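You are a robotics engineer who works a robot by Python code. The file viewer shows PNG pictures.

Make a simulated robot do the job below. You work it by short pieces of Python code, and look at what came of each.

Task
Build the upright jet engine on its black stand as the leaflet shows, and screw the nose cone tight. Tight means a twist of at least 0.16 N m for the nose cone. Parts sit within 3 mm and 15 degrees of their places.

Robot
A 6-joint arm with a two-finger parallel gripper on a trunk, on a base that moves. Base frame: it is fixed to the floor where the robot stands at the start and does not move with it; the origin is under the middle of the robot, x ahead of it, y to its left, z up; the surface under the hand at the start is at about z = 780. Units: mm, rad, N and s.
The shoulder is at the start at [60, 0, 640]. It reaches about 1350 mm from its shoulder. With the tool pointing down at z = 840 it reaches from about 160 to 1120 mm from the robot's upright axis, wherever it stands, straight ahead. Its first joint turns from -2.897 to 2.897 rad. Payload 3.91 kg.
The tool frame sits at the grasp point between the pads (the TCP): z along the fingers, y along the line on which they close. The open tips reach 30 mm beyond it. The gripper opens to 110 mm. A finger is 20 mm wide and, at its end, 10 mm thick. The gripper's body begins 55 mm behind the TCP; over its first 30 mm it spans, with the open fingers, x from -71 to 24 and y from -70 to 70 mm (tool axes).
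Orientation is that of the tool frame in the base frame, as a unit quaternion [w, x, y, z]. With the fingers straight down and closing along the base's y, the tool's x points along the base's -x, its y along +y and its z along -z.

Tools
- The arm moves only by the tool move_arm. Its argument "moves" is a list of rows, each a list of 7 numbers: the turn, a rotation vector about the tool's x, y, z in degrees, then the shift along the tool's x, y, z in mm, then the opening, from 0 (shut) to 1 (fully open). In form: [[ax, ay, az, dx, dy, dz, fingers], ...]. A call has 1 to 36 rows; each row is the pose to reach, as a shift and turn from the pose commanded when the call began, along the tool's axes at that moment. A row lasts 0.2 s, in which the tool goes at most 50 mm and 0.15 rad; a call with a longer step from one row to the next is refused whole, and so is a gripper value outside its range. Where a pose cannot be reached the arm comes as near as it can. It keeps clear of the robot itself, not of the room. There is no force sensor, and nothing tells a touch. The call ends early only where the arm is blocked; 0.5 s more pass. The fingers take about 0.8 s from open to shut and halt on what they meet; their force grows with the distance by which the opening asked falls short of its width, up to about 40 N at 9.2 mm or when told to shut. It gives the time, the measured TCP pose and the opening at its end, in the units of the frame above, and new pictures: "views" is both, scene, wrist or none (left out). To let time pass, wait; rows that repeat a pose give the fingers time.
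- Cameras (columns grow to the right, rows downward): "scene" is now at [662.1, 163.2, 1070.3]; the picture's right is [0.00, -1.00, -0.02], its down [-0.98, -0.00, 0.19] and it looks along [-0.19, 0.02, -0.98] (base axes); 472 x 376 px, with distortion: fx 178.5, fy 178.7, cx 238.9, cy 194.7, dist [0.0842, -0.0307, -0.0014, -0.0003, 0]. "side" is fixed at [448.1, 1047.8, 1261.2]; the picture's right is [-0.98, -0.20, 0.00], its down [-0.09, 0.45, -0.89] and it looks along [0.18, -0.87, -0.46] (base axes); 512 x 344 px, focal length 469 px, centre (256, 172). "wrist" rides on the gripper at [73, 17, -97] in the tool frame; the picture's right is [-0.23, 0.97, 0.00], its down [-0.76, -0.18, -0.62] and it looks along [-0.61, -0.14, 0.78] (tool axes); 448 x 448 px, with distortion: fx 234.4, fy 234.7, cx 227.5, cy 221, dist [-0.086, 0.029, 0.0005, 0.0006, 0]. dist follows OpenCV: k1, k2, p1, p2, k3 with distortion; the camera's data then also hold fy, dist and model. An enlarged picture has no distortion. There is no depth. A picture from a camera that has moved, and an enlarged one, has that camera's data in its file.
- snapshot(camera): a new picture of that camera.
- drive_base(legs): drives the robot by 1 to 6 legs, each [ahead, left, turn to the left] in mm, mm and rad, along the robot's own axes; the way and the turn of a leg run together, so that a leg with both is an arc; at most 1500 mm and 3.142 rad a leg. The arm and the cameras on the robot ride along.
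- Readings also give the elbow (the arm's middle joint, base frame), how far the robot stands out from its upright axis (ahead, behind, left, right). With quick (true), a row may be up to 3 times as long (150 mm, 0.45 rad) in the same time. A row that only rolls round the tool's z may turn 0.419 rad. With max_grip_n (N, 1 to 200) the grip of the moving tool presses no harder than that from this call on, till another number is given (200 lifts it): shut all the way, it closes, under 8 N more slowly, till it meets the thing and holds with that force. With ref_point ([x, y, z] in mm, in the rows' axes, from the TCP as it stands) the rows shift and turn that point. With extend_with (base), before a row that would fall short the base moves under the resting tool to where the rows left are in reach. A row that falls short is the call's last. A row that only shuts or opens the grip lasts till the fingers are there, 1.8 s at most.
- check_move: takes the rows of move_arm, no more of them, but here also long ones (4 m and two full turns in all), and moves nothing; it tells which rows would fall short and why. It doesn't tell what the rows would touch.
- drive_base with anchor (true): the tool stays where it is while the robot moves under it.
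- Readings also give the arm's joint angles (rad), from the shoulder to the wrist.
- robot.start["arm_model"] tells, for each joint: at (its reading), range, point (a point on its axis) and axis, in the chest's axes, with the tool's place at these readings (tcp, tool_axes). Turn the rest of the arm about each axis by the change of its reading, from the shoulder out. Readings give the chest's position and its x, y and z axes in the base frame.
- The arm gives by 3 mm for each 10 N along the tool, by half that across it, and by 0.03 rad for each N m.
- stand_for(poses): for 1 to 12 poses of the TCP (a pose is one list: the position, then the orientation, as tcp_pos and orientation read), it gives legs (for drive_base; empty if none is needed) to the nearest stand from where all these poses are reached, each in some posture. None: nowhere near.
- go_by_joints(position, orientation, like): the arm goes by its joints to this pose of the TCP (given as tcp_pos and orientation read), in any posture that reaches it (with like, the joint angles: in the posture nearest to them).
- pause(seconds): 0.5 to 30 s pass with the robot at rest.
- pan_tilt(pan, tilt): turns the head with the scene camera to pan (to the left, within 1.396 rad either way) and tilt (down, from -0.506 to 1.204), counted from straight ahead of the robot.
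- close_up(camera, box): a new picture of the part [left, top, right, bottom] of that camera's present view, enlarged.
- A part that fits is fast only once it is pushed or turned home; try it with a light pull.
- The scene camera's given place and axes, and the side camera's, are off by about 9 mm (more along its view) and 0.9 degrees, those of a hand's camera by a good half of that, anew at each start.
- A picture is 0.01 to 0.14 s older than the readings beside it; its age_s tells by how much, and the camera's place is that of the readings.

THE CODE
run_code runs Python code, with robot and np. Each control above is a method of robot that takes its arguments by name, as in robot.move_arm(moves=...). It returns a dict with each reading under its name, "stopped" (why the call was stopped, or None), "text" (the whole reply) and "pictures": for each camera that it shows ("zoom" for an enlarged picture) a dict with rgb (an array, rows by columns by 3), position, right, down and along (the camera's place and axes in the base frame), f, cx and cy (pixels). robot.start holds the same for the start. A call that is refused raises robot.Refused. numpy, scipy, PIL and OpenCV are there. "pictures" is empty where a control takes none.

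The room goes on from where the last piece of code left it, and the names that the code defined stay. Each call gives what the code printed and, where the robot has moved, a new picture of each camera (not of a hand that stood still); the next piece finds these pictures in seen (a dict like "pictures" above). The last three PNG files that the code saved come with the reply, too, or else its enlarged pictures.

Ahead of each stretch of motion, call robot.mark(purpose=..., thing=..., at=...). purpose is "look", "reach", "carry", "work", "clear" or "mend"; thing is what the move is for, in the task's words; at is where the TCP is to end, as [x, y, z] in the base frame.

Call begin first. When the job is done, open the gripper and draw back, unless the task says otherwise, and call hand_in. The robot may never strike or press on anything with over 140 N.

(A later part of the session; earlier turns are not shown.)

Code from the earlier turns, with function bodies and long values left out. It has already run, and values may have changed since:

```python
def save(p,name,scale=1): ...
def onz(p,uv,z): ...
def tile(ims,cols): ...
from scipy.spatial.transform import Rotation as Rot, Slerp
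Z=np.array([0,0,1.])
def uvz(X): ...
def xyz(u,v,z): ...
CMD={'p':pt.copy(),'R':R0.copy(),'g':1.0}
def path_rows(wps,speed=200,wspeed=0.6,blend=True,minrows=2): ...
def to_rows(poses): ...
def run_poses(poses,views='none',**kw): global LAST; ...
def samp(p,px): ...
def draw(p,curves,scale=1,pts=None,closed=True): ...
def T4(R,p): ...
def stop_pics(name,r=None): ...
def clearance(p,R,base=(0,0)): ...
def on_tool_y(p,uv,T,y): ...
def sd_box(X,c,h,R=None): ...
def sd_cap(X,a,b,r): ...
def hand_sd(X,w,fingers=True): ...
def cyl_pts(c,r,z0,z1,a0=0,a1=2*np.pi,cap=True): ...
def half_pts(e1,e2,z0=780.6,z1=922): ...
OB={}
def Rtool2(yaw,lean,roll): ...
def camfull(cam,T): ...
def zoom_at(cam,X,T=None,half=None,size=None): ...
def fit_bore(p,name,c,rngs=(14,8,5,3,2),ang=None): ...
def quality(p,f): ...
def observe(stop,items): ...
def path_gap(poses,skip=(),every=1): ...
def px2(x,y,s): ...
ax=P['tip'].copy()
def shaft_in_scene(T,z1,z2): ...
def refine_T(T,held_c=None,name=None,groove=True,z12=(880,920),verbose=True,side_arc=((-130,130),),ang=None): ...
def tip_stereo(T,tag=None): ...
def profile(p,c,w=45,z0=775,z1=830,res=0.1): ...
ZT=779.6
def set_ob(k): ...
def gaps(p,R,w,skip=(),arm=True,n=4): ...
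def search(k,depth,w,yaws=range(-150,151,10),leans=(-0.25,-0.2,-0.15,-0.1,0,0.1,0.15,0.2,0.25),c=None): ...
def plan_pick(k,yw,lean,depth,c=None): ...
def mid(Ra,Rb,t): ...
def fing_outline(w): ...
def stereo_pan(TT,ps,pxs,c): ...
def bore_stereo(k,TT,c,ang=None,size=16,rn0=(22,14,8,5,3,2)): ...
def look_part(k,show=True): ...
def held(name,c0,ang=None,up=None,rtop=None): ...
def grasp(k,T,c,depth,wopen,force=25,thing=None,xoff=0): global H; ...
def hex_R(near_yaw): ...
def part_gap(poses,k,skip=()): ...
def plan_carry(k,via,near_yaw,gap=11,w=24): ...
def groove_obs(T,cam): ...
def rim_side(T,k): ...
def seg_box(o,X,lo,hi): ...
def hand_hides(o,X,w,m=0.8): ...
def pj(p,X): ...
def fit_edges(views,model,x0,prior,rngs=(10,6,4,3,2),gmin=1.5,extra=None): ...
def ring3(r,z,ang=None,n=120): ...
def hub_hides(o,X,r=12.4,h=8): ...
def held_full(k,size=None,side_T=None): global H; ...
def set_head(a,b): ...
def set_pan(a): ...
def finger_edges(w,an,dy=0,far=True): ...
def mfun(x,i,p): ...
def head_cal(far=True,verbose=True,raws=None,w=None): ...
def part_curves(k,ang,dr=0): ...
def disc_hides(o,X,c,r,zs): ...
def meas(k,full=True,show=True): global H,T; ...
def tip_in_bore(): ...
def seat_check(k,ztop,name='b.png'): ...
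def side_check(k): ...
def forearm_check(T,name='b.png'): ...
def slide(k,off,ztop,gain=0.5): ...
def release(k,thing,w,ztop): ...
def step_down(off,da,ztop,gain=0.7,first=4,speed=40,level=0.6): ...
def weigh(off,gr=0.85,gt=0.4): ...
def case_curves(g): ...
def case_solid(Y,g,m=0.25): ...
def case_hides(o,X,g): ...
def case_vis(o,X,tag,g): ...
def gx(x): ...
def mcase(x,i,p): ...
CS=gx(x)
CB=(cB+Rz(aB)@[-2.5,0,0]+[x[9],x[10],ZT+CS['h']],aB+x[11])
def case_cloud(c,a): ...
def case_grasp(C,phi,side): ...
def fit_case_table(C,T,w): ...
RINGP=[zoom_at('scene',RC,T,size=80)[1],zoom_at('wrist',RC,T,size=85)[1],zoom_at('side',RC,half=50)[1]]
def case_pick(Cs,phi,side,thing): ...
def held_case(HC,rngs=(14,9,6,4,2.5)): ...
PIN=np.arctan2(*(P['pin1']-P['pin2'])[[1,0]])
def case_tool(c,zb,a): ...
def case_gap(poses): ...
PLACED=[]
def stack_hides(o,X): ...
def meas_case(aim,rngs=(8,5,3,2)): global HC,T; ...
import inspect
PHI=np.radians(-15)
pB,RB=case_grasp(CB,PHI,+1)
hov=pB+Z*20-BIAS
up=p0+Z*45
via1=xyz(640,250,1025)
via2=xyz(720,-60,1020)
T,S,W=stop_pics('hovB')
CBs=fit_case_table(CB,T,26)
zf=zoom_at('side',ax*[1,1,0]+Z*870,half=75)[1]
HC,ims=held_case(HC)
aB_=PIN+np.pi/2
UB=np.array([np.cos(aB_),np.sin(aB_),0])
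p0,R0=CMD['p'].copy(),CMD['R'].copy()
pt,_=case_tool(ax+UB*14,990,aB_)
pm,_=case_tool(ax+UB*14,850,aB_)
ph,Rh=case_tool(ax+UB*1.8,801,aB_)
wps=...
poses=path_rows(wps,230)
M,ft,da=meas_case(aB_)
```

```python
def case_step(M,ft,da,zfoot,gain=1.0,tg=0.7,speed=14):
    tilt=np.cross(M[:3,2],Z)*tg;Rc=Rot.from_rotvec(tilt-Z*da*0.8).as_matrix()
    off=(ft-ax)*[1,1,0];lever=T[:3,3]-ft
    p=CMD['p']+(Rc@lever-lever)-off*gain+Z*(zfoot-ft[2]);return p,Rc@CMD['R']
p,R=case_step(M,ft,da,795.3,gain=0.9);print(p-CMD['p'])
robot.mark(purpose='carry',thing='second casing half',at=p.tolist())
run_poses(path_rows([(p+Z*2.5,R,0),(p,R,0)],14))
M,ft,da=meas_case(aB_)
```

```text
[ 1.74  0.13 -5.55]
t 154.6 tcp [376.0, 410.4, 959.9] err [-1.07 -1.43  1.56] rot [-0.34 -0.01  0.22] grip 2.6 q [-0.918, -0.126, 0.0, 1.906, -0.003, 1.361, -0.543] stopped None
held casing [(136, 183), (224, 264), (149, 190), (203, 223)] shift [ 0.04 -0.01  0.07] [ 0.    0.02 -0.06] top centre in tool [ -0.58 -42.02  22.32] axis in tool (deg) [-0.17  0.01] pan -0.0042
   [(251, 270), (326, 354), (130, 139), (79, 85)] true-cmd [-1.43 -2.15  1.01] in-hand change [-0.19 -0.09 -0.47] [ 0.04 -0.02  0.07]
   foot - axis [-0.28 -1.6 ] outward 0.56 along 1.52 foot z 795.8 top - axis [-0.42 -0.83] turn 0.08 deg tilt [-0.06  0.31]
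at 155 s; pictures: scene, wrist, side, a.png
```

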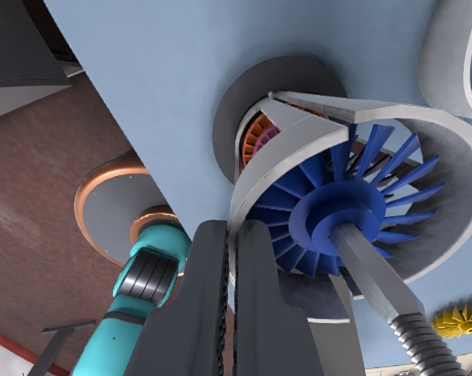

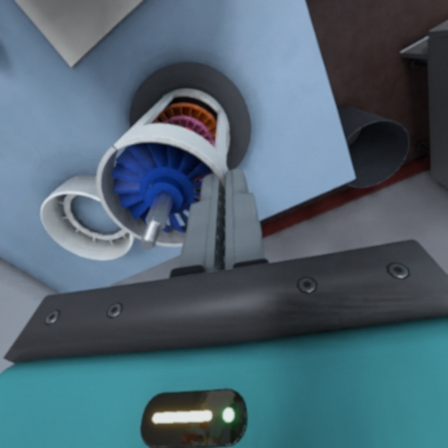

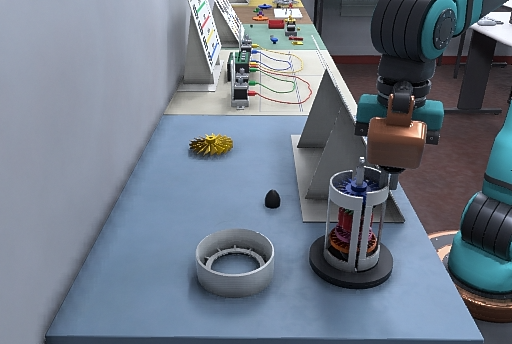

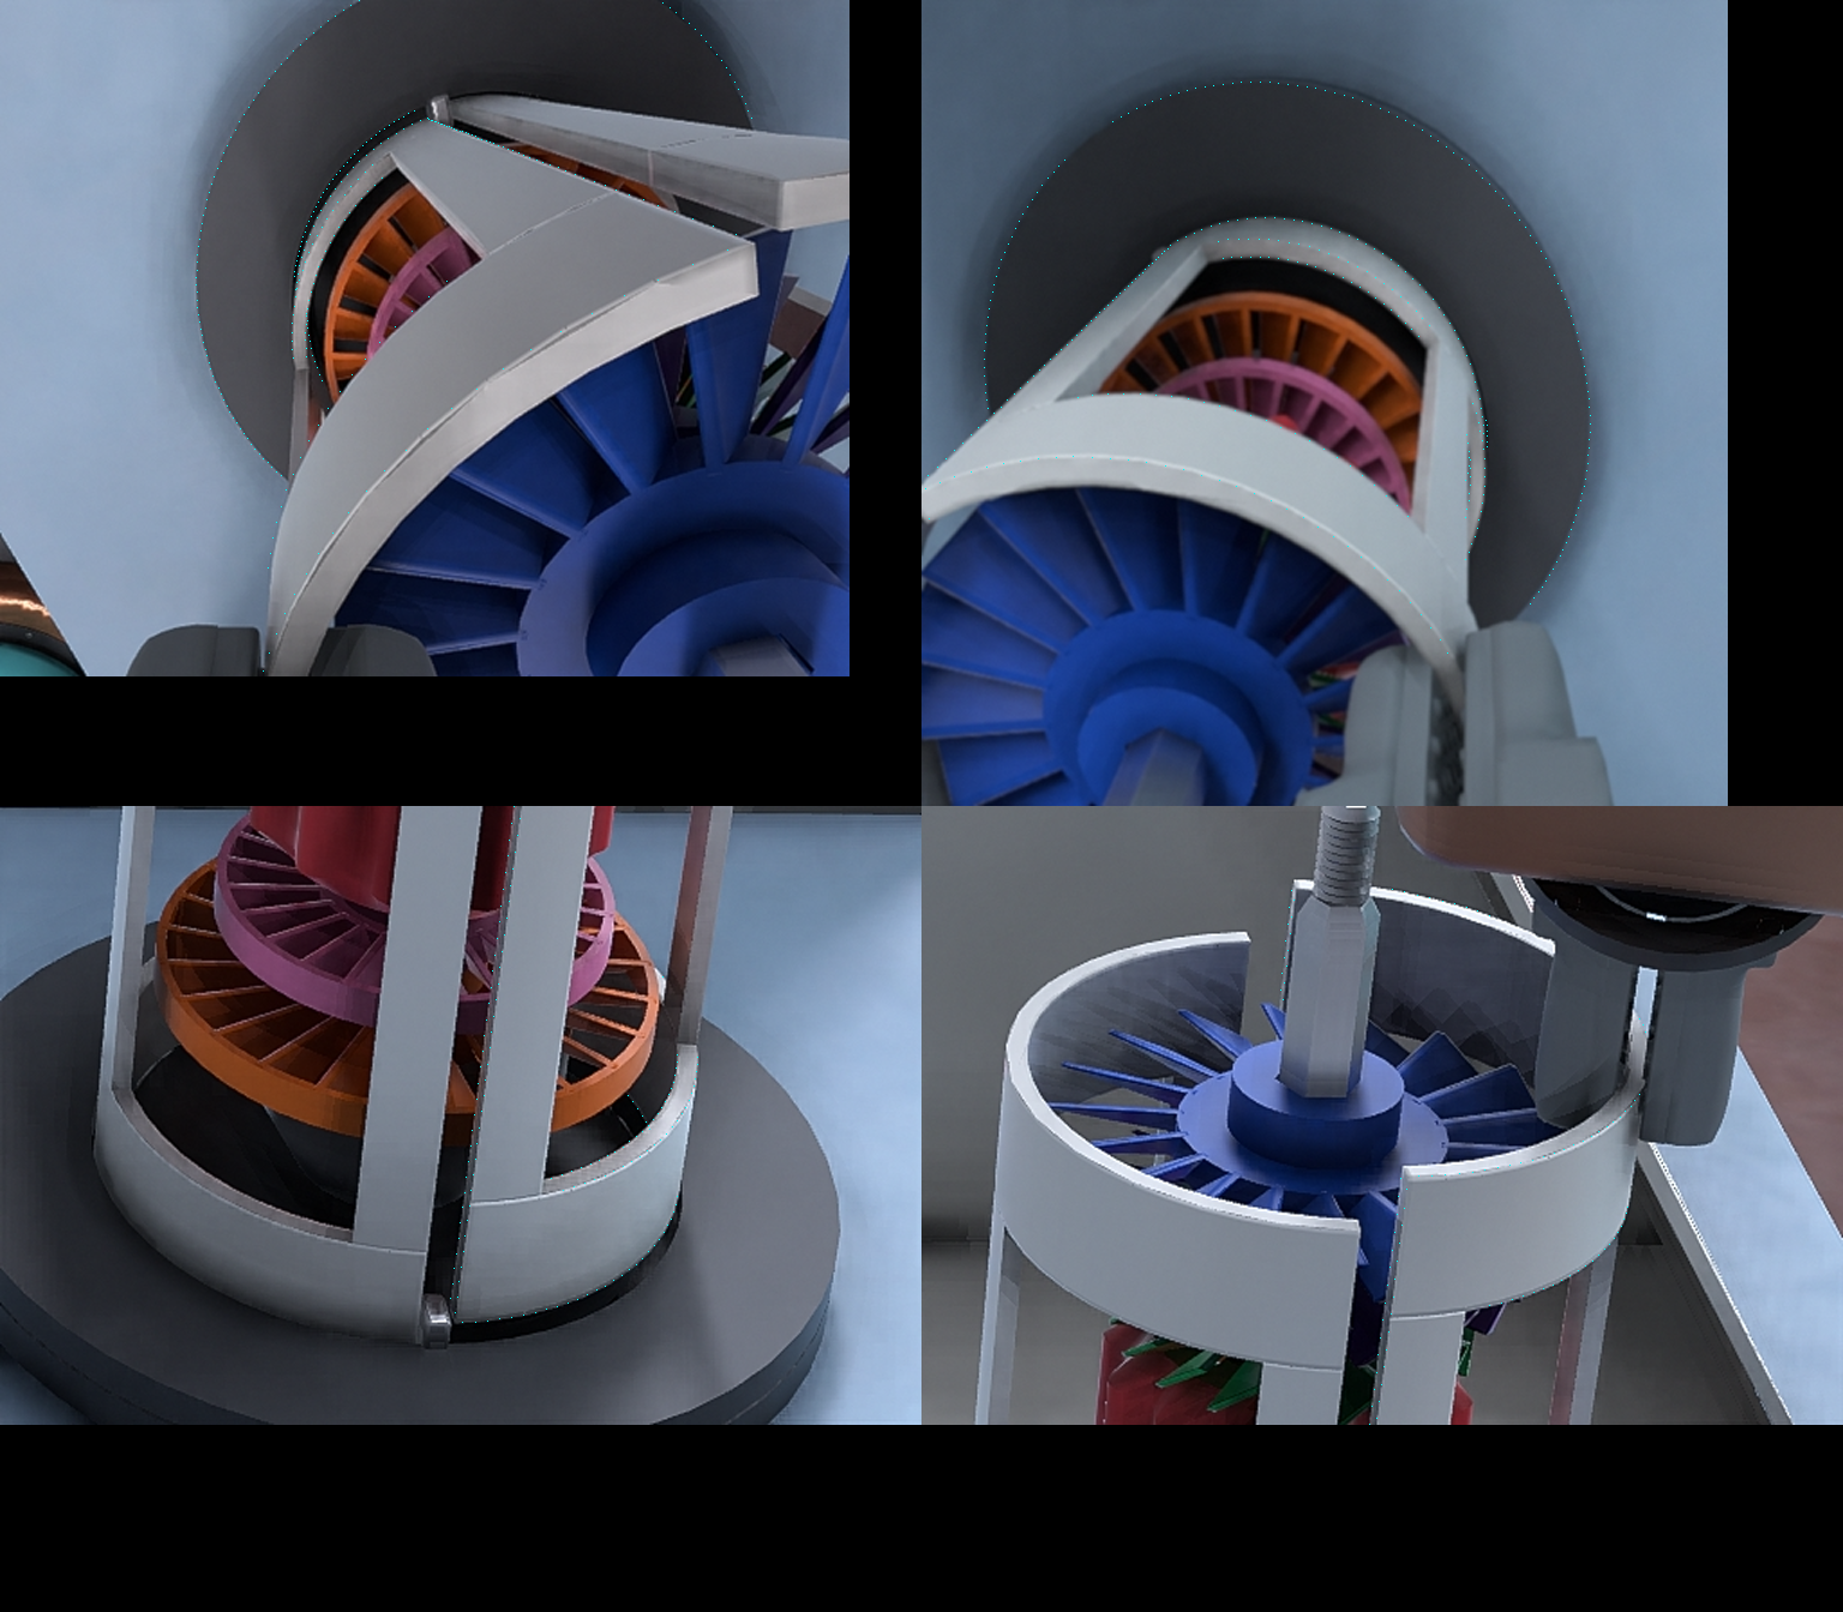

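```python
off=(ft-ax)*[1,1,0];p=CMD['p']-weigh(off,0.9,0.55)-Z*1.2;print(p-CMD['p'])
robot.mark(purpose='carry',thing='second casing half',at=p.tolist())
run_poses([(CMD['p']*.4+p*.6,CMD['R'],0),(p,CMD['R'],0)])
M,ft,da=meas_case(aB_)
```

```text
[ 0.47  1.24 -1.2 ]
t 155.3 tcp [376.0, 412.4, 957.4] err [-1.54 -0.67  0.26] rot [-0.42  0.08  0.22] grip 2.6 q [-0.918, -0.122, 0.0, 1.906, -0.002, 1.36, -0.543] stopped None
held casing [(127, 170), (208, 254), (154, 196), (187, 219)] shift [-0.02 -0.   -0.07] [-0.   -0.03  0.03] top centre in tool [ -0.59 -42.03  22.39] axis in tool (deg) [-0.17 -0.02] pan -0.0044
   [(196, 233), (275, 296), (92, 108), (76, 87)] true-cmd [-1.06 -1.66  0.1 ] in-hand change [-0.09 -0.15 -0.33] [0.03 0.02 0.  ]
   foot - axis [0.46 0.08] outward -0.46 along 0.00 foot z 793.8 top - axis [0.32 0.94] turn 0.07 deg tilt [-0.06  0.35]
at 155 s; pictures: scene, wrist, side, a.png
```

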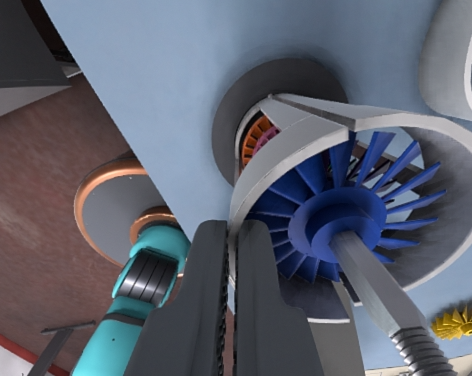

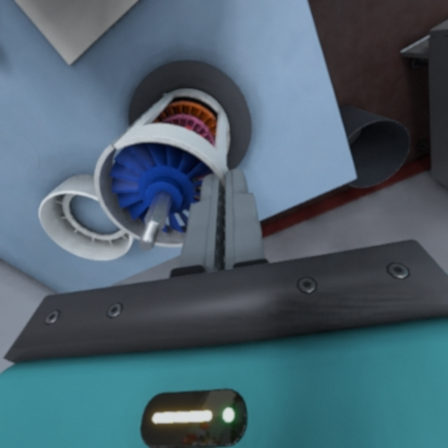

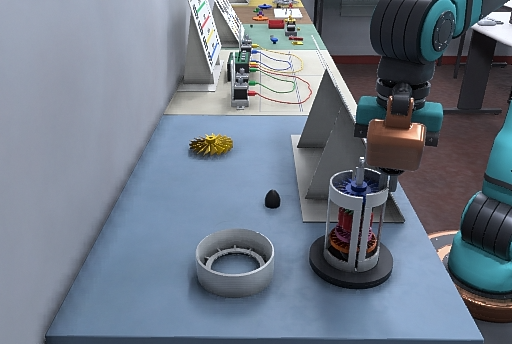

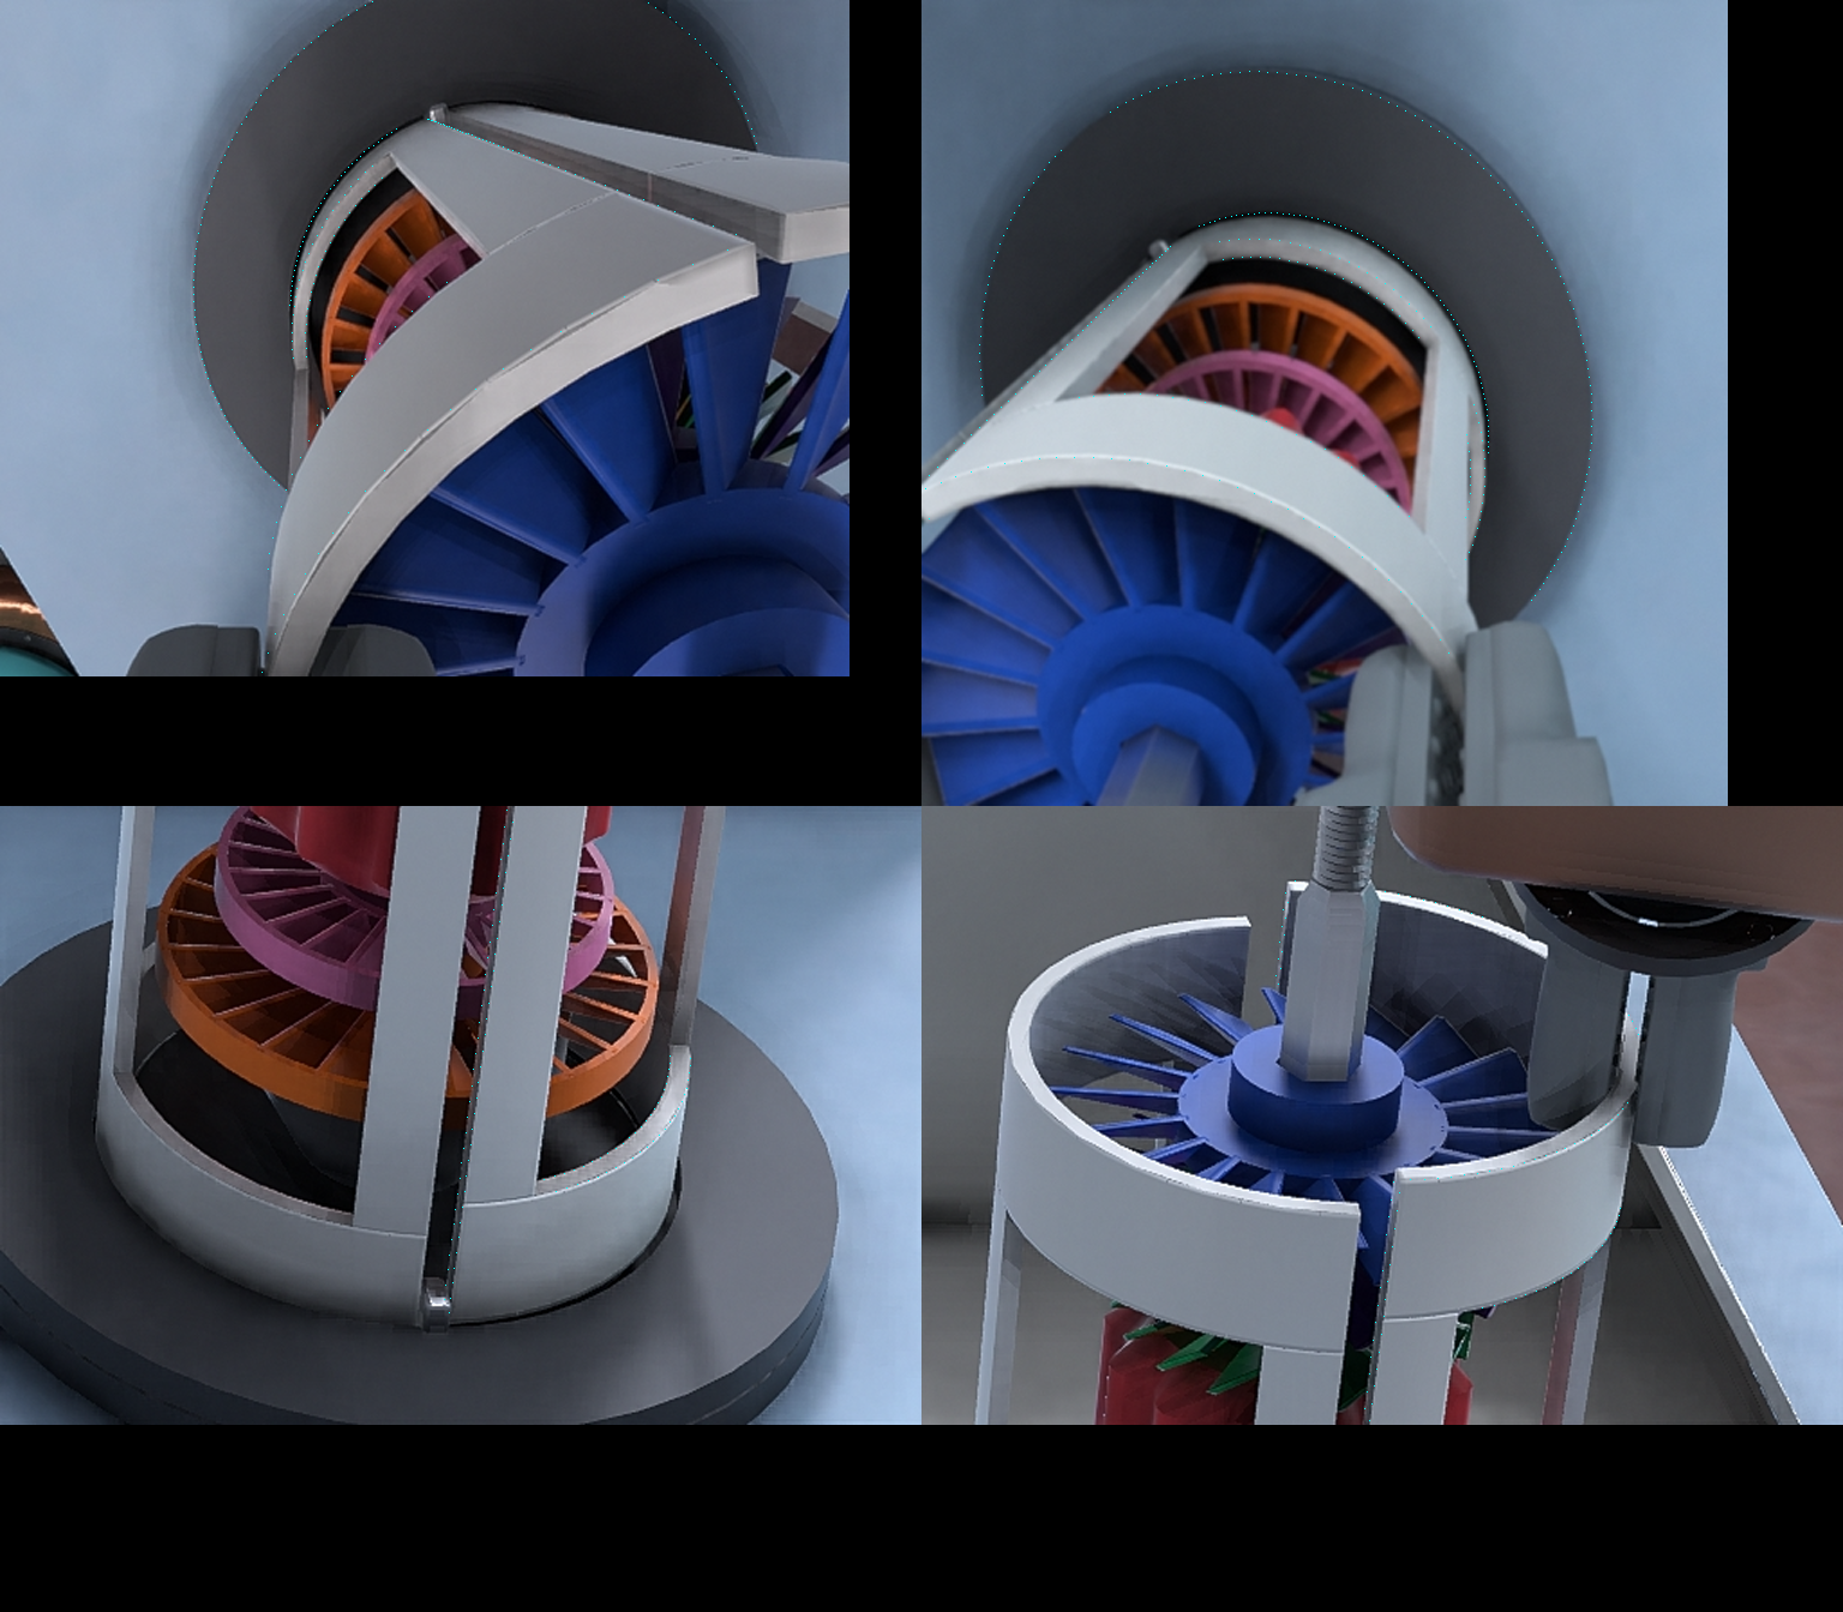

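```python
p=CMD['p']+UB*0.2-Z*6.0
robot.mark(purpose='carry',thing='second casing half',at=p.tolist())
run_poses(path_rows([(p,CMD['R'],0)],14))
M,ft,da=meas_case(aB_)
```

```text
t 156.6 tcp [375.9, 412.0, 950.9] err [-1.45 -1.04 -0.24] rot [-0.1   0.06  0.22] grip 2.6 q [-0.918, -0.124, 0.0, 1.916, 0.0, 1.344, -0.541] stopped None
held casing [(126, 163), (223, 262), (133, 172), (188, 219)] shift [0.11 0.06 0.16] [ 0.02  0.06 -0.13] top centre in tool [ -0.5  -41.95  22.23] axis in tool (deg) [-0.18  0.04] pan -0.0043
   [(195, 221), (302, 353), (86, 103), (73, 84)] true-cmd [-0.96 -1.78  0.36] in-hand change [-0.18 -0.12 -0.51] [ 0.03 -0.05 -0.02]
   foot - axis [0.17 0.48] outward -0.25 along -0.44 foot z 788.0 top - axis [0.2  0.76] turn -0.14 deg tilt [0.01 0.11]
at 157 s; pictures: scene, wrist, side, a.png
```

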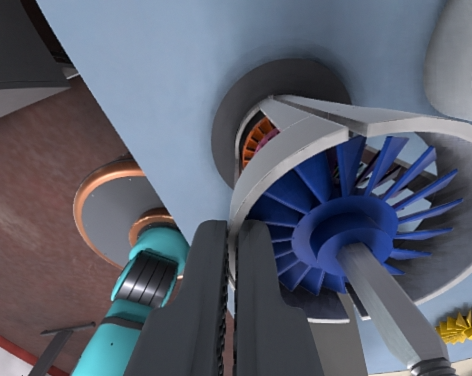

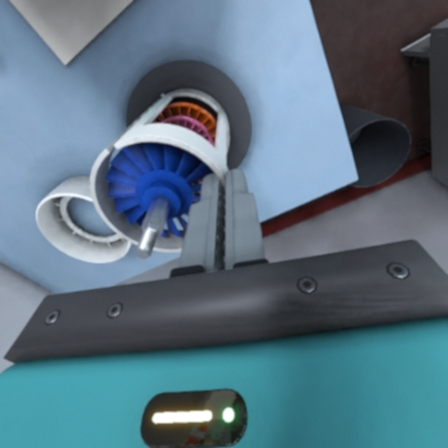

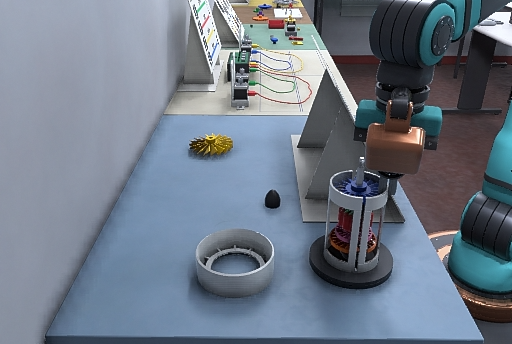

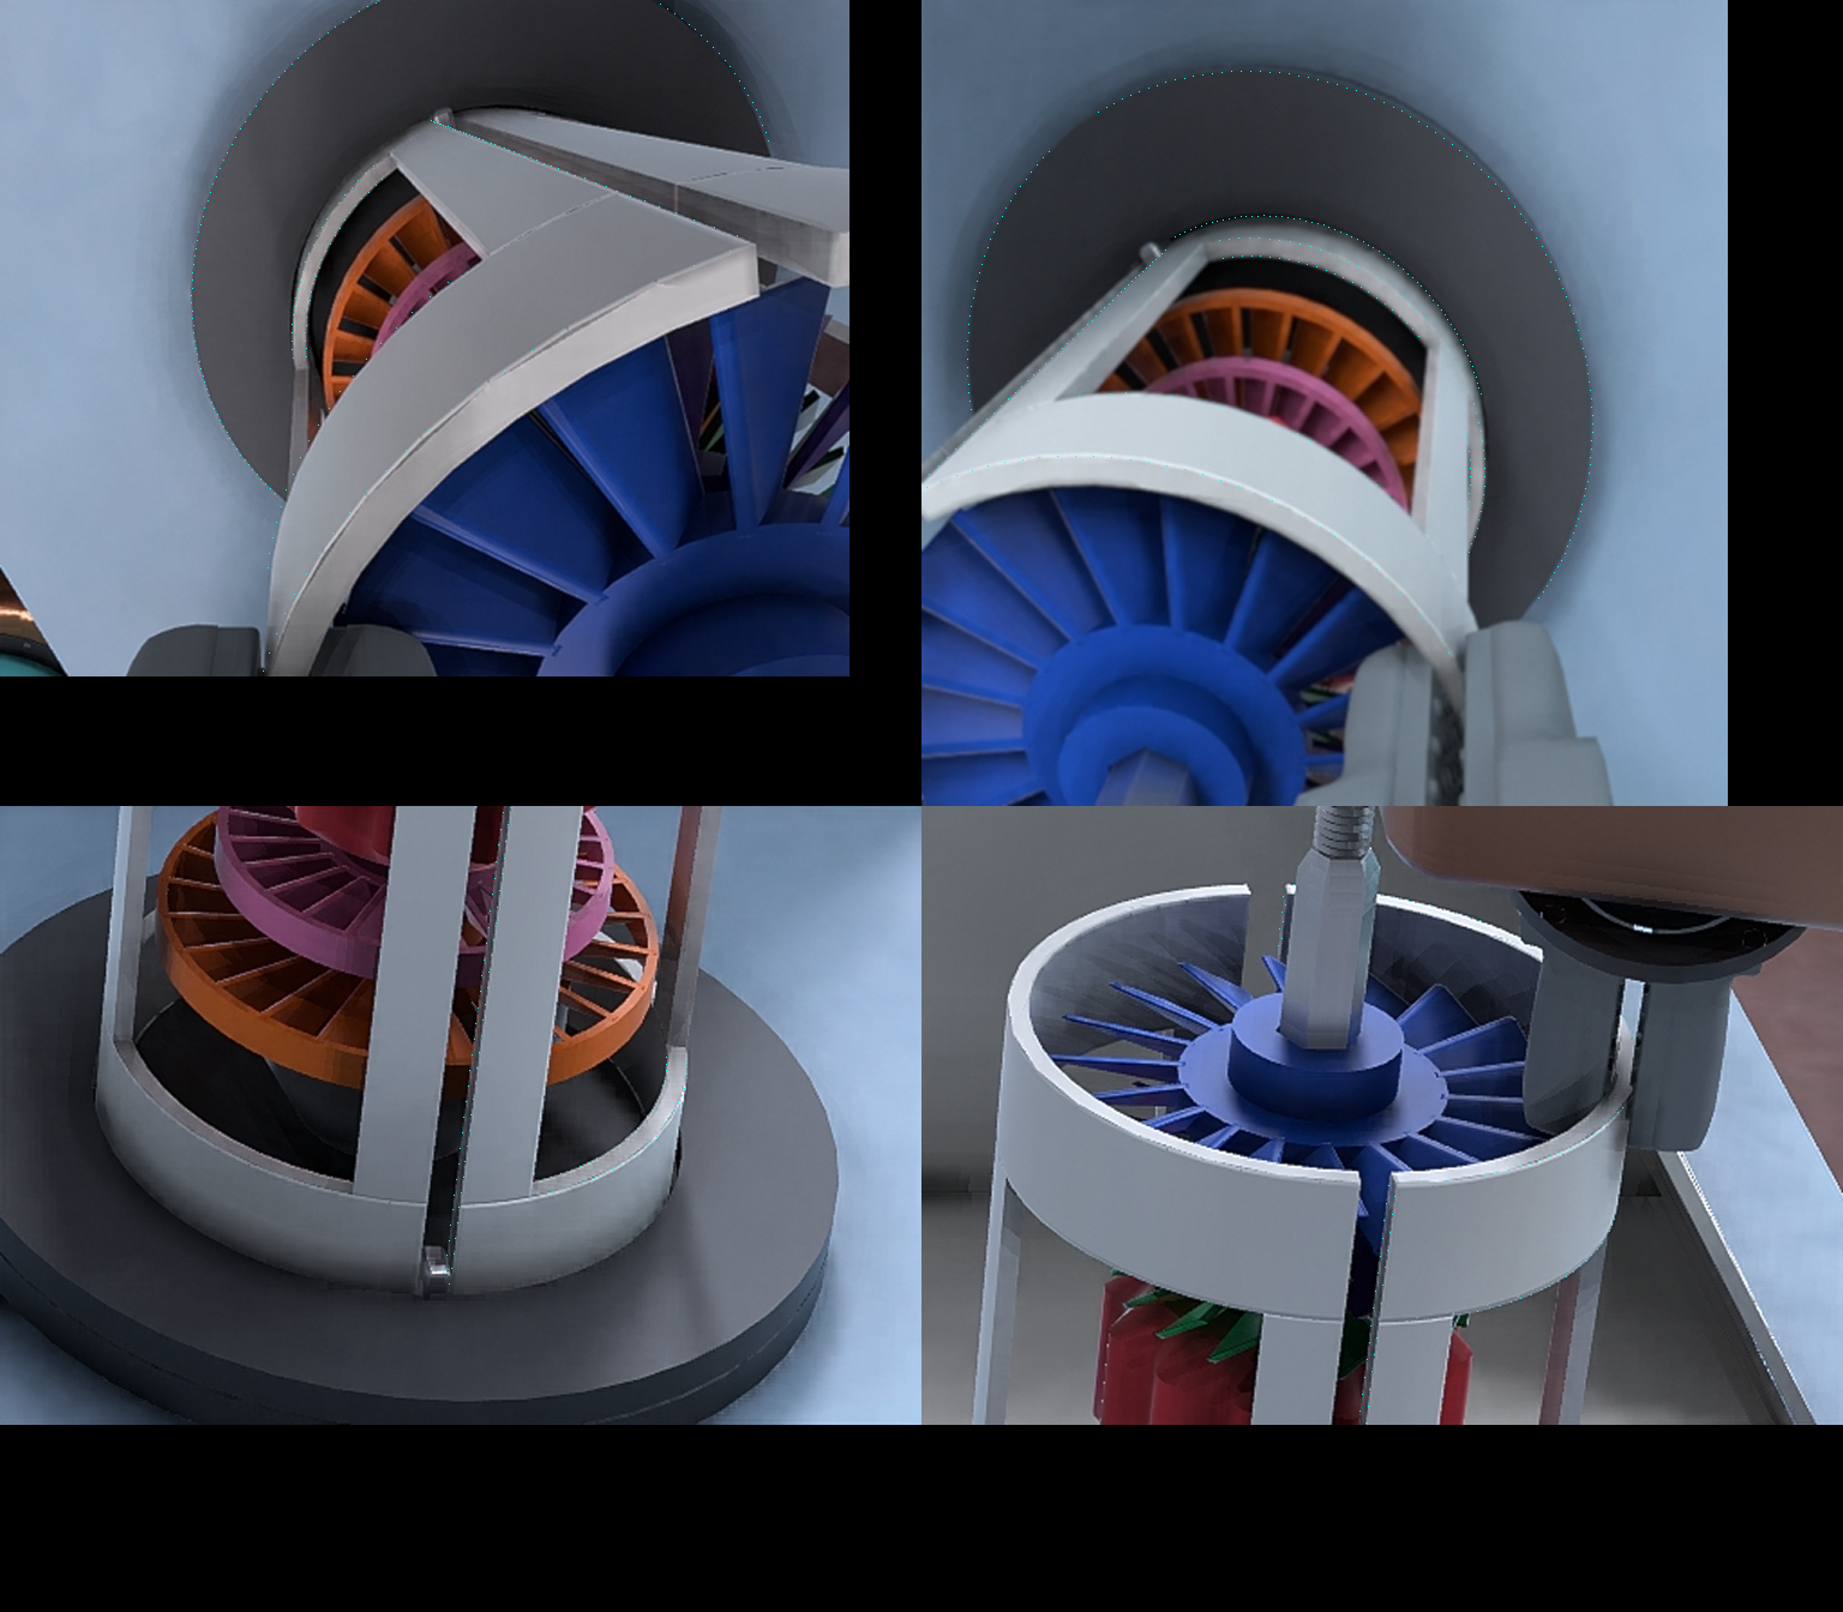

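```python
MB=M.copy()
print(type(RINGP),len(RINGP),[p['rgb'].shape for p in RINGP])
RC=np.array([599.9,468.3,805.])
zs=zoom_at('side',RC,half=48)[1]
save(tile([RINGP[0]['rgb'],RINGP[1]['rgb']],2),'a.png',1.3)
save(zs['rgb'],'b.png',2)
import os;print([f for f in os.listdir('.') if f.endswith('png')],os.getcwd())
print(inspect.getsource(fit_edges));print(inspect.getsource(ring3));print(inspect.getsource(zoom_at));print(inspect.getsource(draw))
```

```text
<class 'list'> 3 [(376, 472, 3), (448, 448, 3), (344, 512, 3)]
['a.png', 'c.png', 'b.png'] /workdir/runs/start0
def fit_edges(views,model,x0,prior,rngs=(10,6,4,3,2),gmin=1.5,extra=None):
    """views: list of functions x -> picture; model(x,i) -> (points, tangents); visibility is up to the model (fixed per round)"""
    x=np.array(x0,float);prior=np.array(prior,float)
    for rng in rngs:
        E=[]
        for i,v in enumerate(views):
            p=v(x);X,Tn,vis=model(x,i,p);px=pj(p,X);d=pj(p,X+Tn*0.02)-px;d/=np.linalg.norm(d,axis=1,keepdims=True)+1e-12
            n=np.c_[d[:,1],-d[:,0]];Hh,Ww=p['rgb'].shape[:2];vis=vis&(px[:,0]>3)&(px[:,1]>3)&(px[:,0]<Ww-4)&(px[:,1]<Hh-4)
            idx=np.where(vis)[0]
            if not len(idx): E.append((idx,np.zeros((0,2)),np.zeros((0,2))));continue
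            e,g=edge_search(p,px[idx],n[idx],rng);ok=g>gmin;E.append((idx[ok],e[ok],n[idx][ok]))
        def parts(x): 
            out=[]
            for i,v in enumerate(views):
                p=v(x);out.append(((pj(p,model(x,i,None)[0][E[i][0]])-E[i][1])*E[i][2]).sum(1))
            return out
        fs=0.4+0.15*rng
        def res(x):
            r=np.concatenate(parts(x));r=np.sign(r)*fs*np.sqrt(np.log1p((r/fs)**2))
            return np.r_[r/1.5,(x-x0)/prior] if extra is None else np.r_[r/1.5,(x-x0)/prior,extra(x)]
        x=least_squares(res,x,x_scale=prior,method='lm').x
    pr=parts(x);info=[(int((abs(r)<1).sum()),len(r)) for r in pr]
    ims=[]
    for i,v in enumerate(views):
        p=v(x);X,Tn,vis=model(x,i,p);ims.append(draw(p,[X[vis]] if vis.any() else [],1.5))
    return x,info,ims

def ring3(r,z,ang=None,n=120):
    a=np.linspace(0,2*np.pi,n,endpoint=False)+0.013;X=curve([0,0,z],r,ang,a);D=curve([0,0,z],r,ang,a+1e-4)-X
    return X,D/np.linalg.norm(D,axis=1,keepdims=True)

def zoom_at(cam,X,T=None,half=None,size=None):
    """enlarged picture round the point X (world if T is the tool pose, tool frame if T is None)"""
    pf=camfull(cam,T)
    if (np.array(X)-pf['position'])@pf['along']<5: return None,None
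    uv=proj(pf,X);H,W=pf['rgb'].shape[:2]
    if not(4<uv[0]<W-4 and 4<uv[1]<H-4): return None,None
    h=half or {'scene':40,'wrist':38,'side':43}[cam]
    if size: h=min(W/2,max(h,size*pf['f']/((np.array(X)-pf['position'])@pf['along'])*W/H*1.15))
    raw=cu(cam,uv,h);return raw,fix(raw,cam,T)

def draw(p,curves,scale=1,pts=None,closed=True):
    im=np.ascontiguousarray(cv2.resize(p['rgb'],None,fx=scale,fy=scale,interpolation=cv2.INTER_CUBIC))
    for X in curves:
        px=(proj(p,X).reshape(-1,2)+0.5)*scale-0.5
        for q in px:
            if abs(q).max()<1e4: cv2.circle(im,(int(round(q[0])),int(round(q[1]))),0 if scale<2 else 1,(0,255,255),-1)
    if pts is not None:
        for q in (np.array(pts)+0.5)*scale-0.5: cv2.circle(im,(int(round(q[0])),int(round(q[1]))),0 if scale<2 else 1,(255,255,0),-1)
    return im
at 157 s; pictures: a.png, b.png
```

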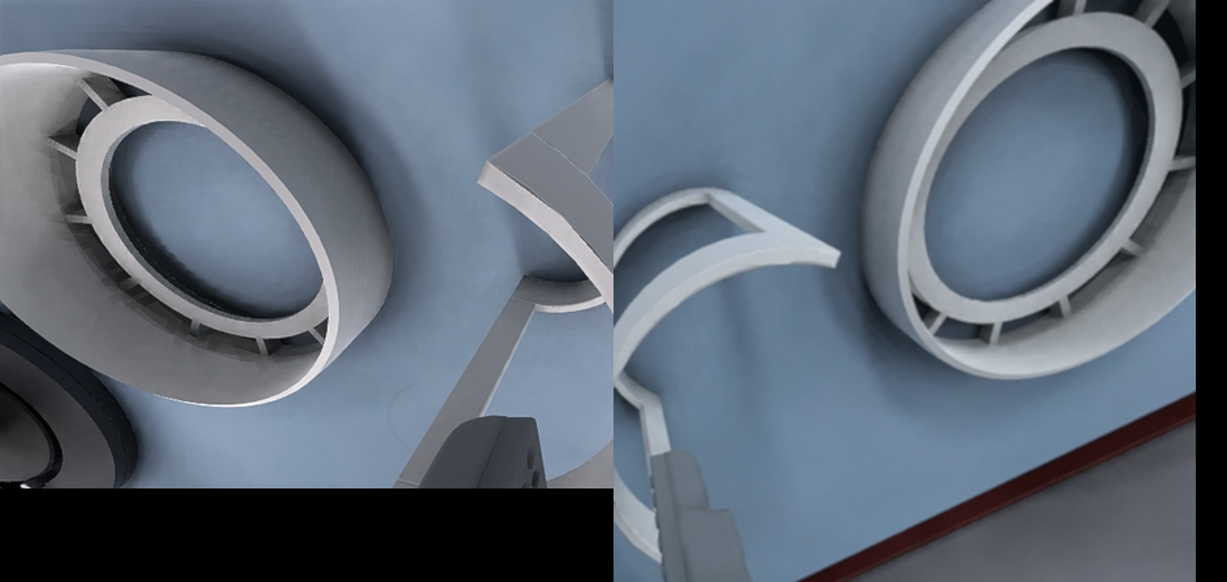

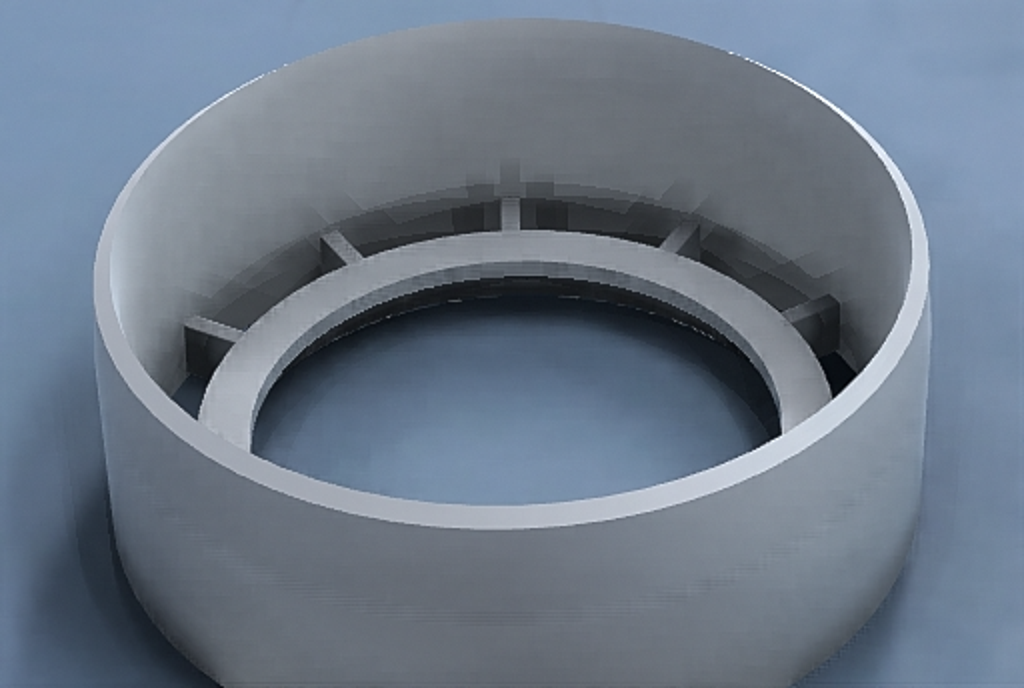

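```python
zs2=zoom_at('side',RC,half=56)[1]
VW=[RINGP[0],RINGP[1],zs2]
for p in VW: samp(p,np.zeros((1,2)))
# rough start from the side picture
for nm,px in [('near rim in',(495,505)),('near rim out',(495,529)),('far rim',(530,18)),('left out',(93,280)),('left in',(110,265)),('right out',(930,275)),('right in',(912,255))]:
    print(nm,[np.round(np.hypot(*(onz(zs,(np.array(px)+.5)/2-.5,z)-RC)[:2]),1) for z in (820,824,828,832)])
for nm,px in [('col far out',(520,229)),('col far in',(520,261)),('lip low',(520,278)),('col left out',(198,420)),('col left in',(251,430)),('col right out',(832,400)),('col right in',(781,425)),('bottom far',(520,296))]:
    print(nm,[np.round(np.hypot(*(onz(zs,(np.array(px)+.5)/2-.5,z)-RC)[:2]),1) for z in (779.6,785,788,790,792,795)])
```

```text
near rim in [np.float64(55.1), np.float64(60.0), np.float64(64.8), np.float64(69.6)]
near rim out [np.float64(60.2), np.float64(65.0), np.float64(69.8), np.float64(74.5)]
far rim [np.float64(63.5), np.float64(57.7), np.float64(51.8), np.float64(45.9)]
left out [np.float64(60.7), np.float64(60.5), np.float64(60.7), np.float64(61.5)]
left in [np.float64(58.4), np.float64(57.9), np.float64(57.9), np.float64(58.4)]
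right out [np.float64(62.7), np.float64(62.9), np.float64(63.6), np.float64(64.7)]
right in [np.float64(60.1), np.float64(60.0), np.float64(60.3), np.float64(61.1)]
col far out [np.float64(62.3), np.float64(55.1), np.float64(51.0), np.float64(48.3), np.float64(45.6), np.float64(41.6)]
col far in [np.float64(53.8), np.float64(46.6), np.float64(42.6), np.float64(40.0), np.float64(37.3), np.float64(33.3)]
lip low [np.float64(49.3), np.float64(42.2), np.float64(38.2), np.float64(35.6), np.float64(33.0), np.float64(29.0)]
col left out [np.float64(50.6), np.float64(48.3), np.float64(47.4), np.float64(47.0), np.float64(46.7), np.float64(46.5)]
col left in [np.float64(41.9), np.float64(39.8), np.float64(39.1), np.float64(38.8), np.float64(38.7), np.float64(38.9)]
col right out [np.float64(52.4), np.float64(50.2), np.float64(49.4), np.float64(49.0), np.float64(48.7), np.float64(48.5)]
col right in [np.float64(42.9), np.float64(41.4), np.float64(40.9), np.float64(40.9), np.float64(40.9), np.float64(41.3)]
bottom far [np.float64(44.7), np.float64(37.6), np.float64(33.6), np.float64(31.0), np.float64(28.4), np.float64(24.5)]
at 157 s; pictures: 724_zoom.png
```

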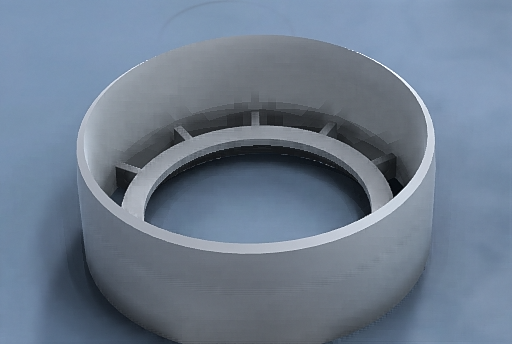

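```python
RS=dict(Ri=59.1,Ro=61.8,hi=44.0,ho=42.5,ci=40.0,co=48.0,hc=10.4,hl=7.3)
def ring_curves(g,n=150):
    L=[(g['Ri'],g['hi'],'ti'),(g['Ro'],g['ho'],'to'),(g['ci'],g['hc'],'ci'),(g['co'],g['hc'],'co'),(g['ci'],g['hl'],'cl'),(g['Ro'],0,'bo'),(g['Ri'],0,'bi')]
    XX=[];TT=[];tg=[]
    for r_,z_,t_ in L:
        X,Tn=ring3(r_,z_,n=n);XX.append(X);TT.append(Tn);tg+=[t_]*n
    return np.vstack(XX),np.vstack(TT),np.array(tg)
def ring_solid(Y,g,m=0.2):
    r_=np.hypot(Y[...,0],Y[...,1]);z=Y[...,2]
    top=g['hi']+(r_-g['Ri'])/(g['Ro']-g['Ri'])*(g['ho']-g['hi'])
    return ((r_>g['Ri']+m)&(r_<g['Ro']-m)&(z>m)&(z<top-m))|((r_>g['ci']+m)&(r_<g['co']-m)&(z>g['hl']+m)&(z<g['hc']-m))|((r_>44.6+m)&(r_<g['co']-m)&(z>m)&(z<g['hc']-m))
def ring_hides(o,X,g,m=0.2):
    d=o-X;d/=np.linalg.norm(d,axis=1,keepdims=True);t=np.arange(0.8,190,0.9)
    return ring_solid(X[:,None]+d[:,None]*t[None,:,None],g,m).any(1)
def ring_vis(o,X,tag,g):
    v=~ring_hides(o,X,g);n=X*[1,1,0];n/=np.linalg.norm(n,axis=1,keepdims=True);d=o-X;d/=np.linalg.norm(d,axis=1,keepdims=True);f=(d*n).sum(1)
    return v&~((tag=='bo')&(f<0.08))&~(np.isin(tag,['cl','bi'])&(f>-0.08))
keys=list(RS)
def mr(x,i,p):
    g=dict(zip(keys,x[2:10]));X,Tn,tag=ring_curves(g);c=np.r_[x[:2],ZT]+(np.r_[x[10+2*i:12+2*i],0] if i<2 else 0);vis=None
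    if p is not None: vis=ring_vis(p['position']-c,X,tag,g)&(tag!='bi')
    return X+c,Tn,vis
x0=np.r_[RC[:2]+[-1,0],[RS[k] for k in keys],np.zeros(4)]
x,info,ims=fit_edges([(lambda x,p=p:p) for p in VW],mr,x0,[3,3]+[1.5]*8+[.7]*4,rngs=(6,4,3,2,2))
print(x,info);save(tile(ims,2),'a.png',1.2)
```

```text
[598.85 468.7   58.93  61.21  44.09  41.72  39.75  47.93  11.17   8.23  -1.76   0.65   0.86   0.69] [(454, 522), (477, 535), (493, 526)]
at 157 s; pictures: a.png
```

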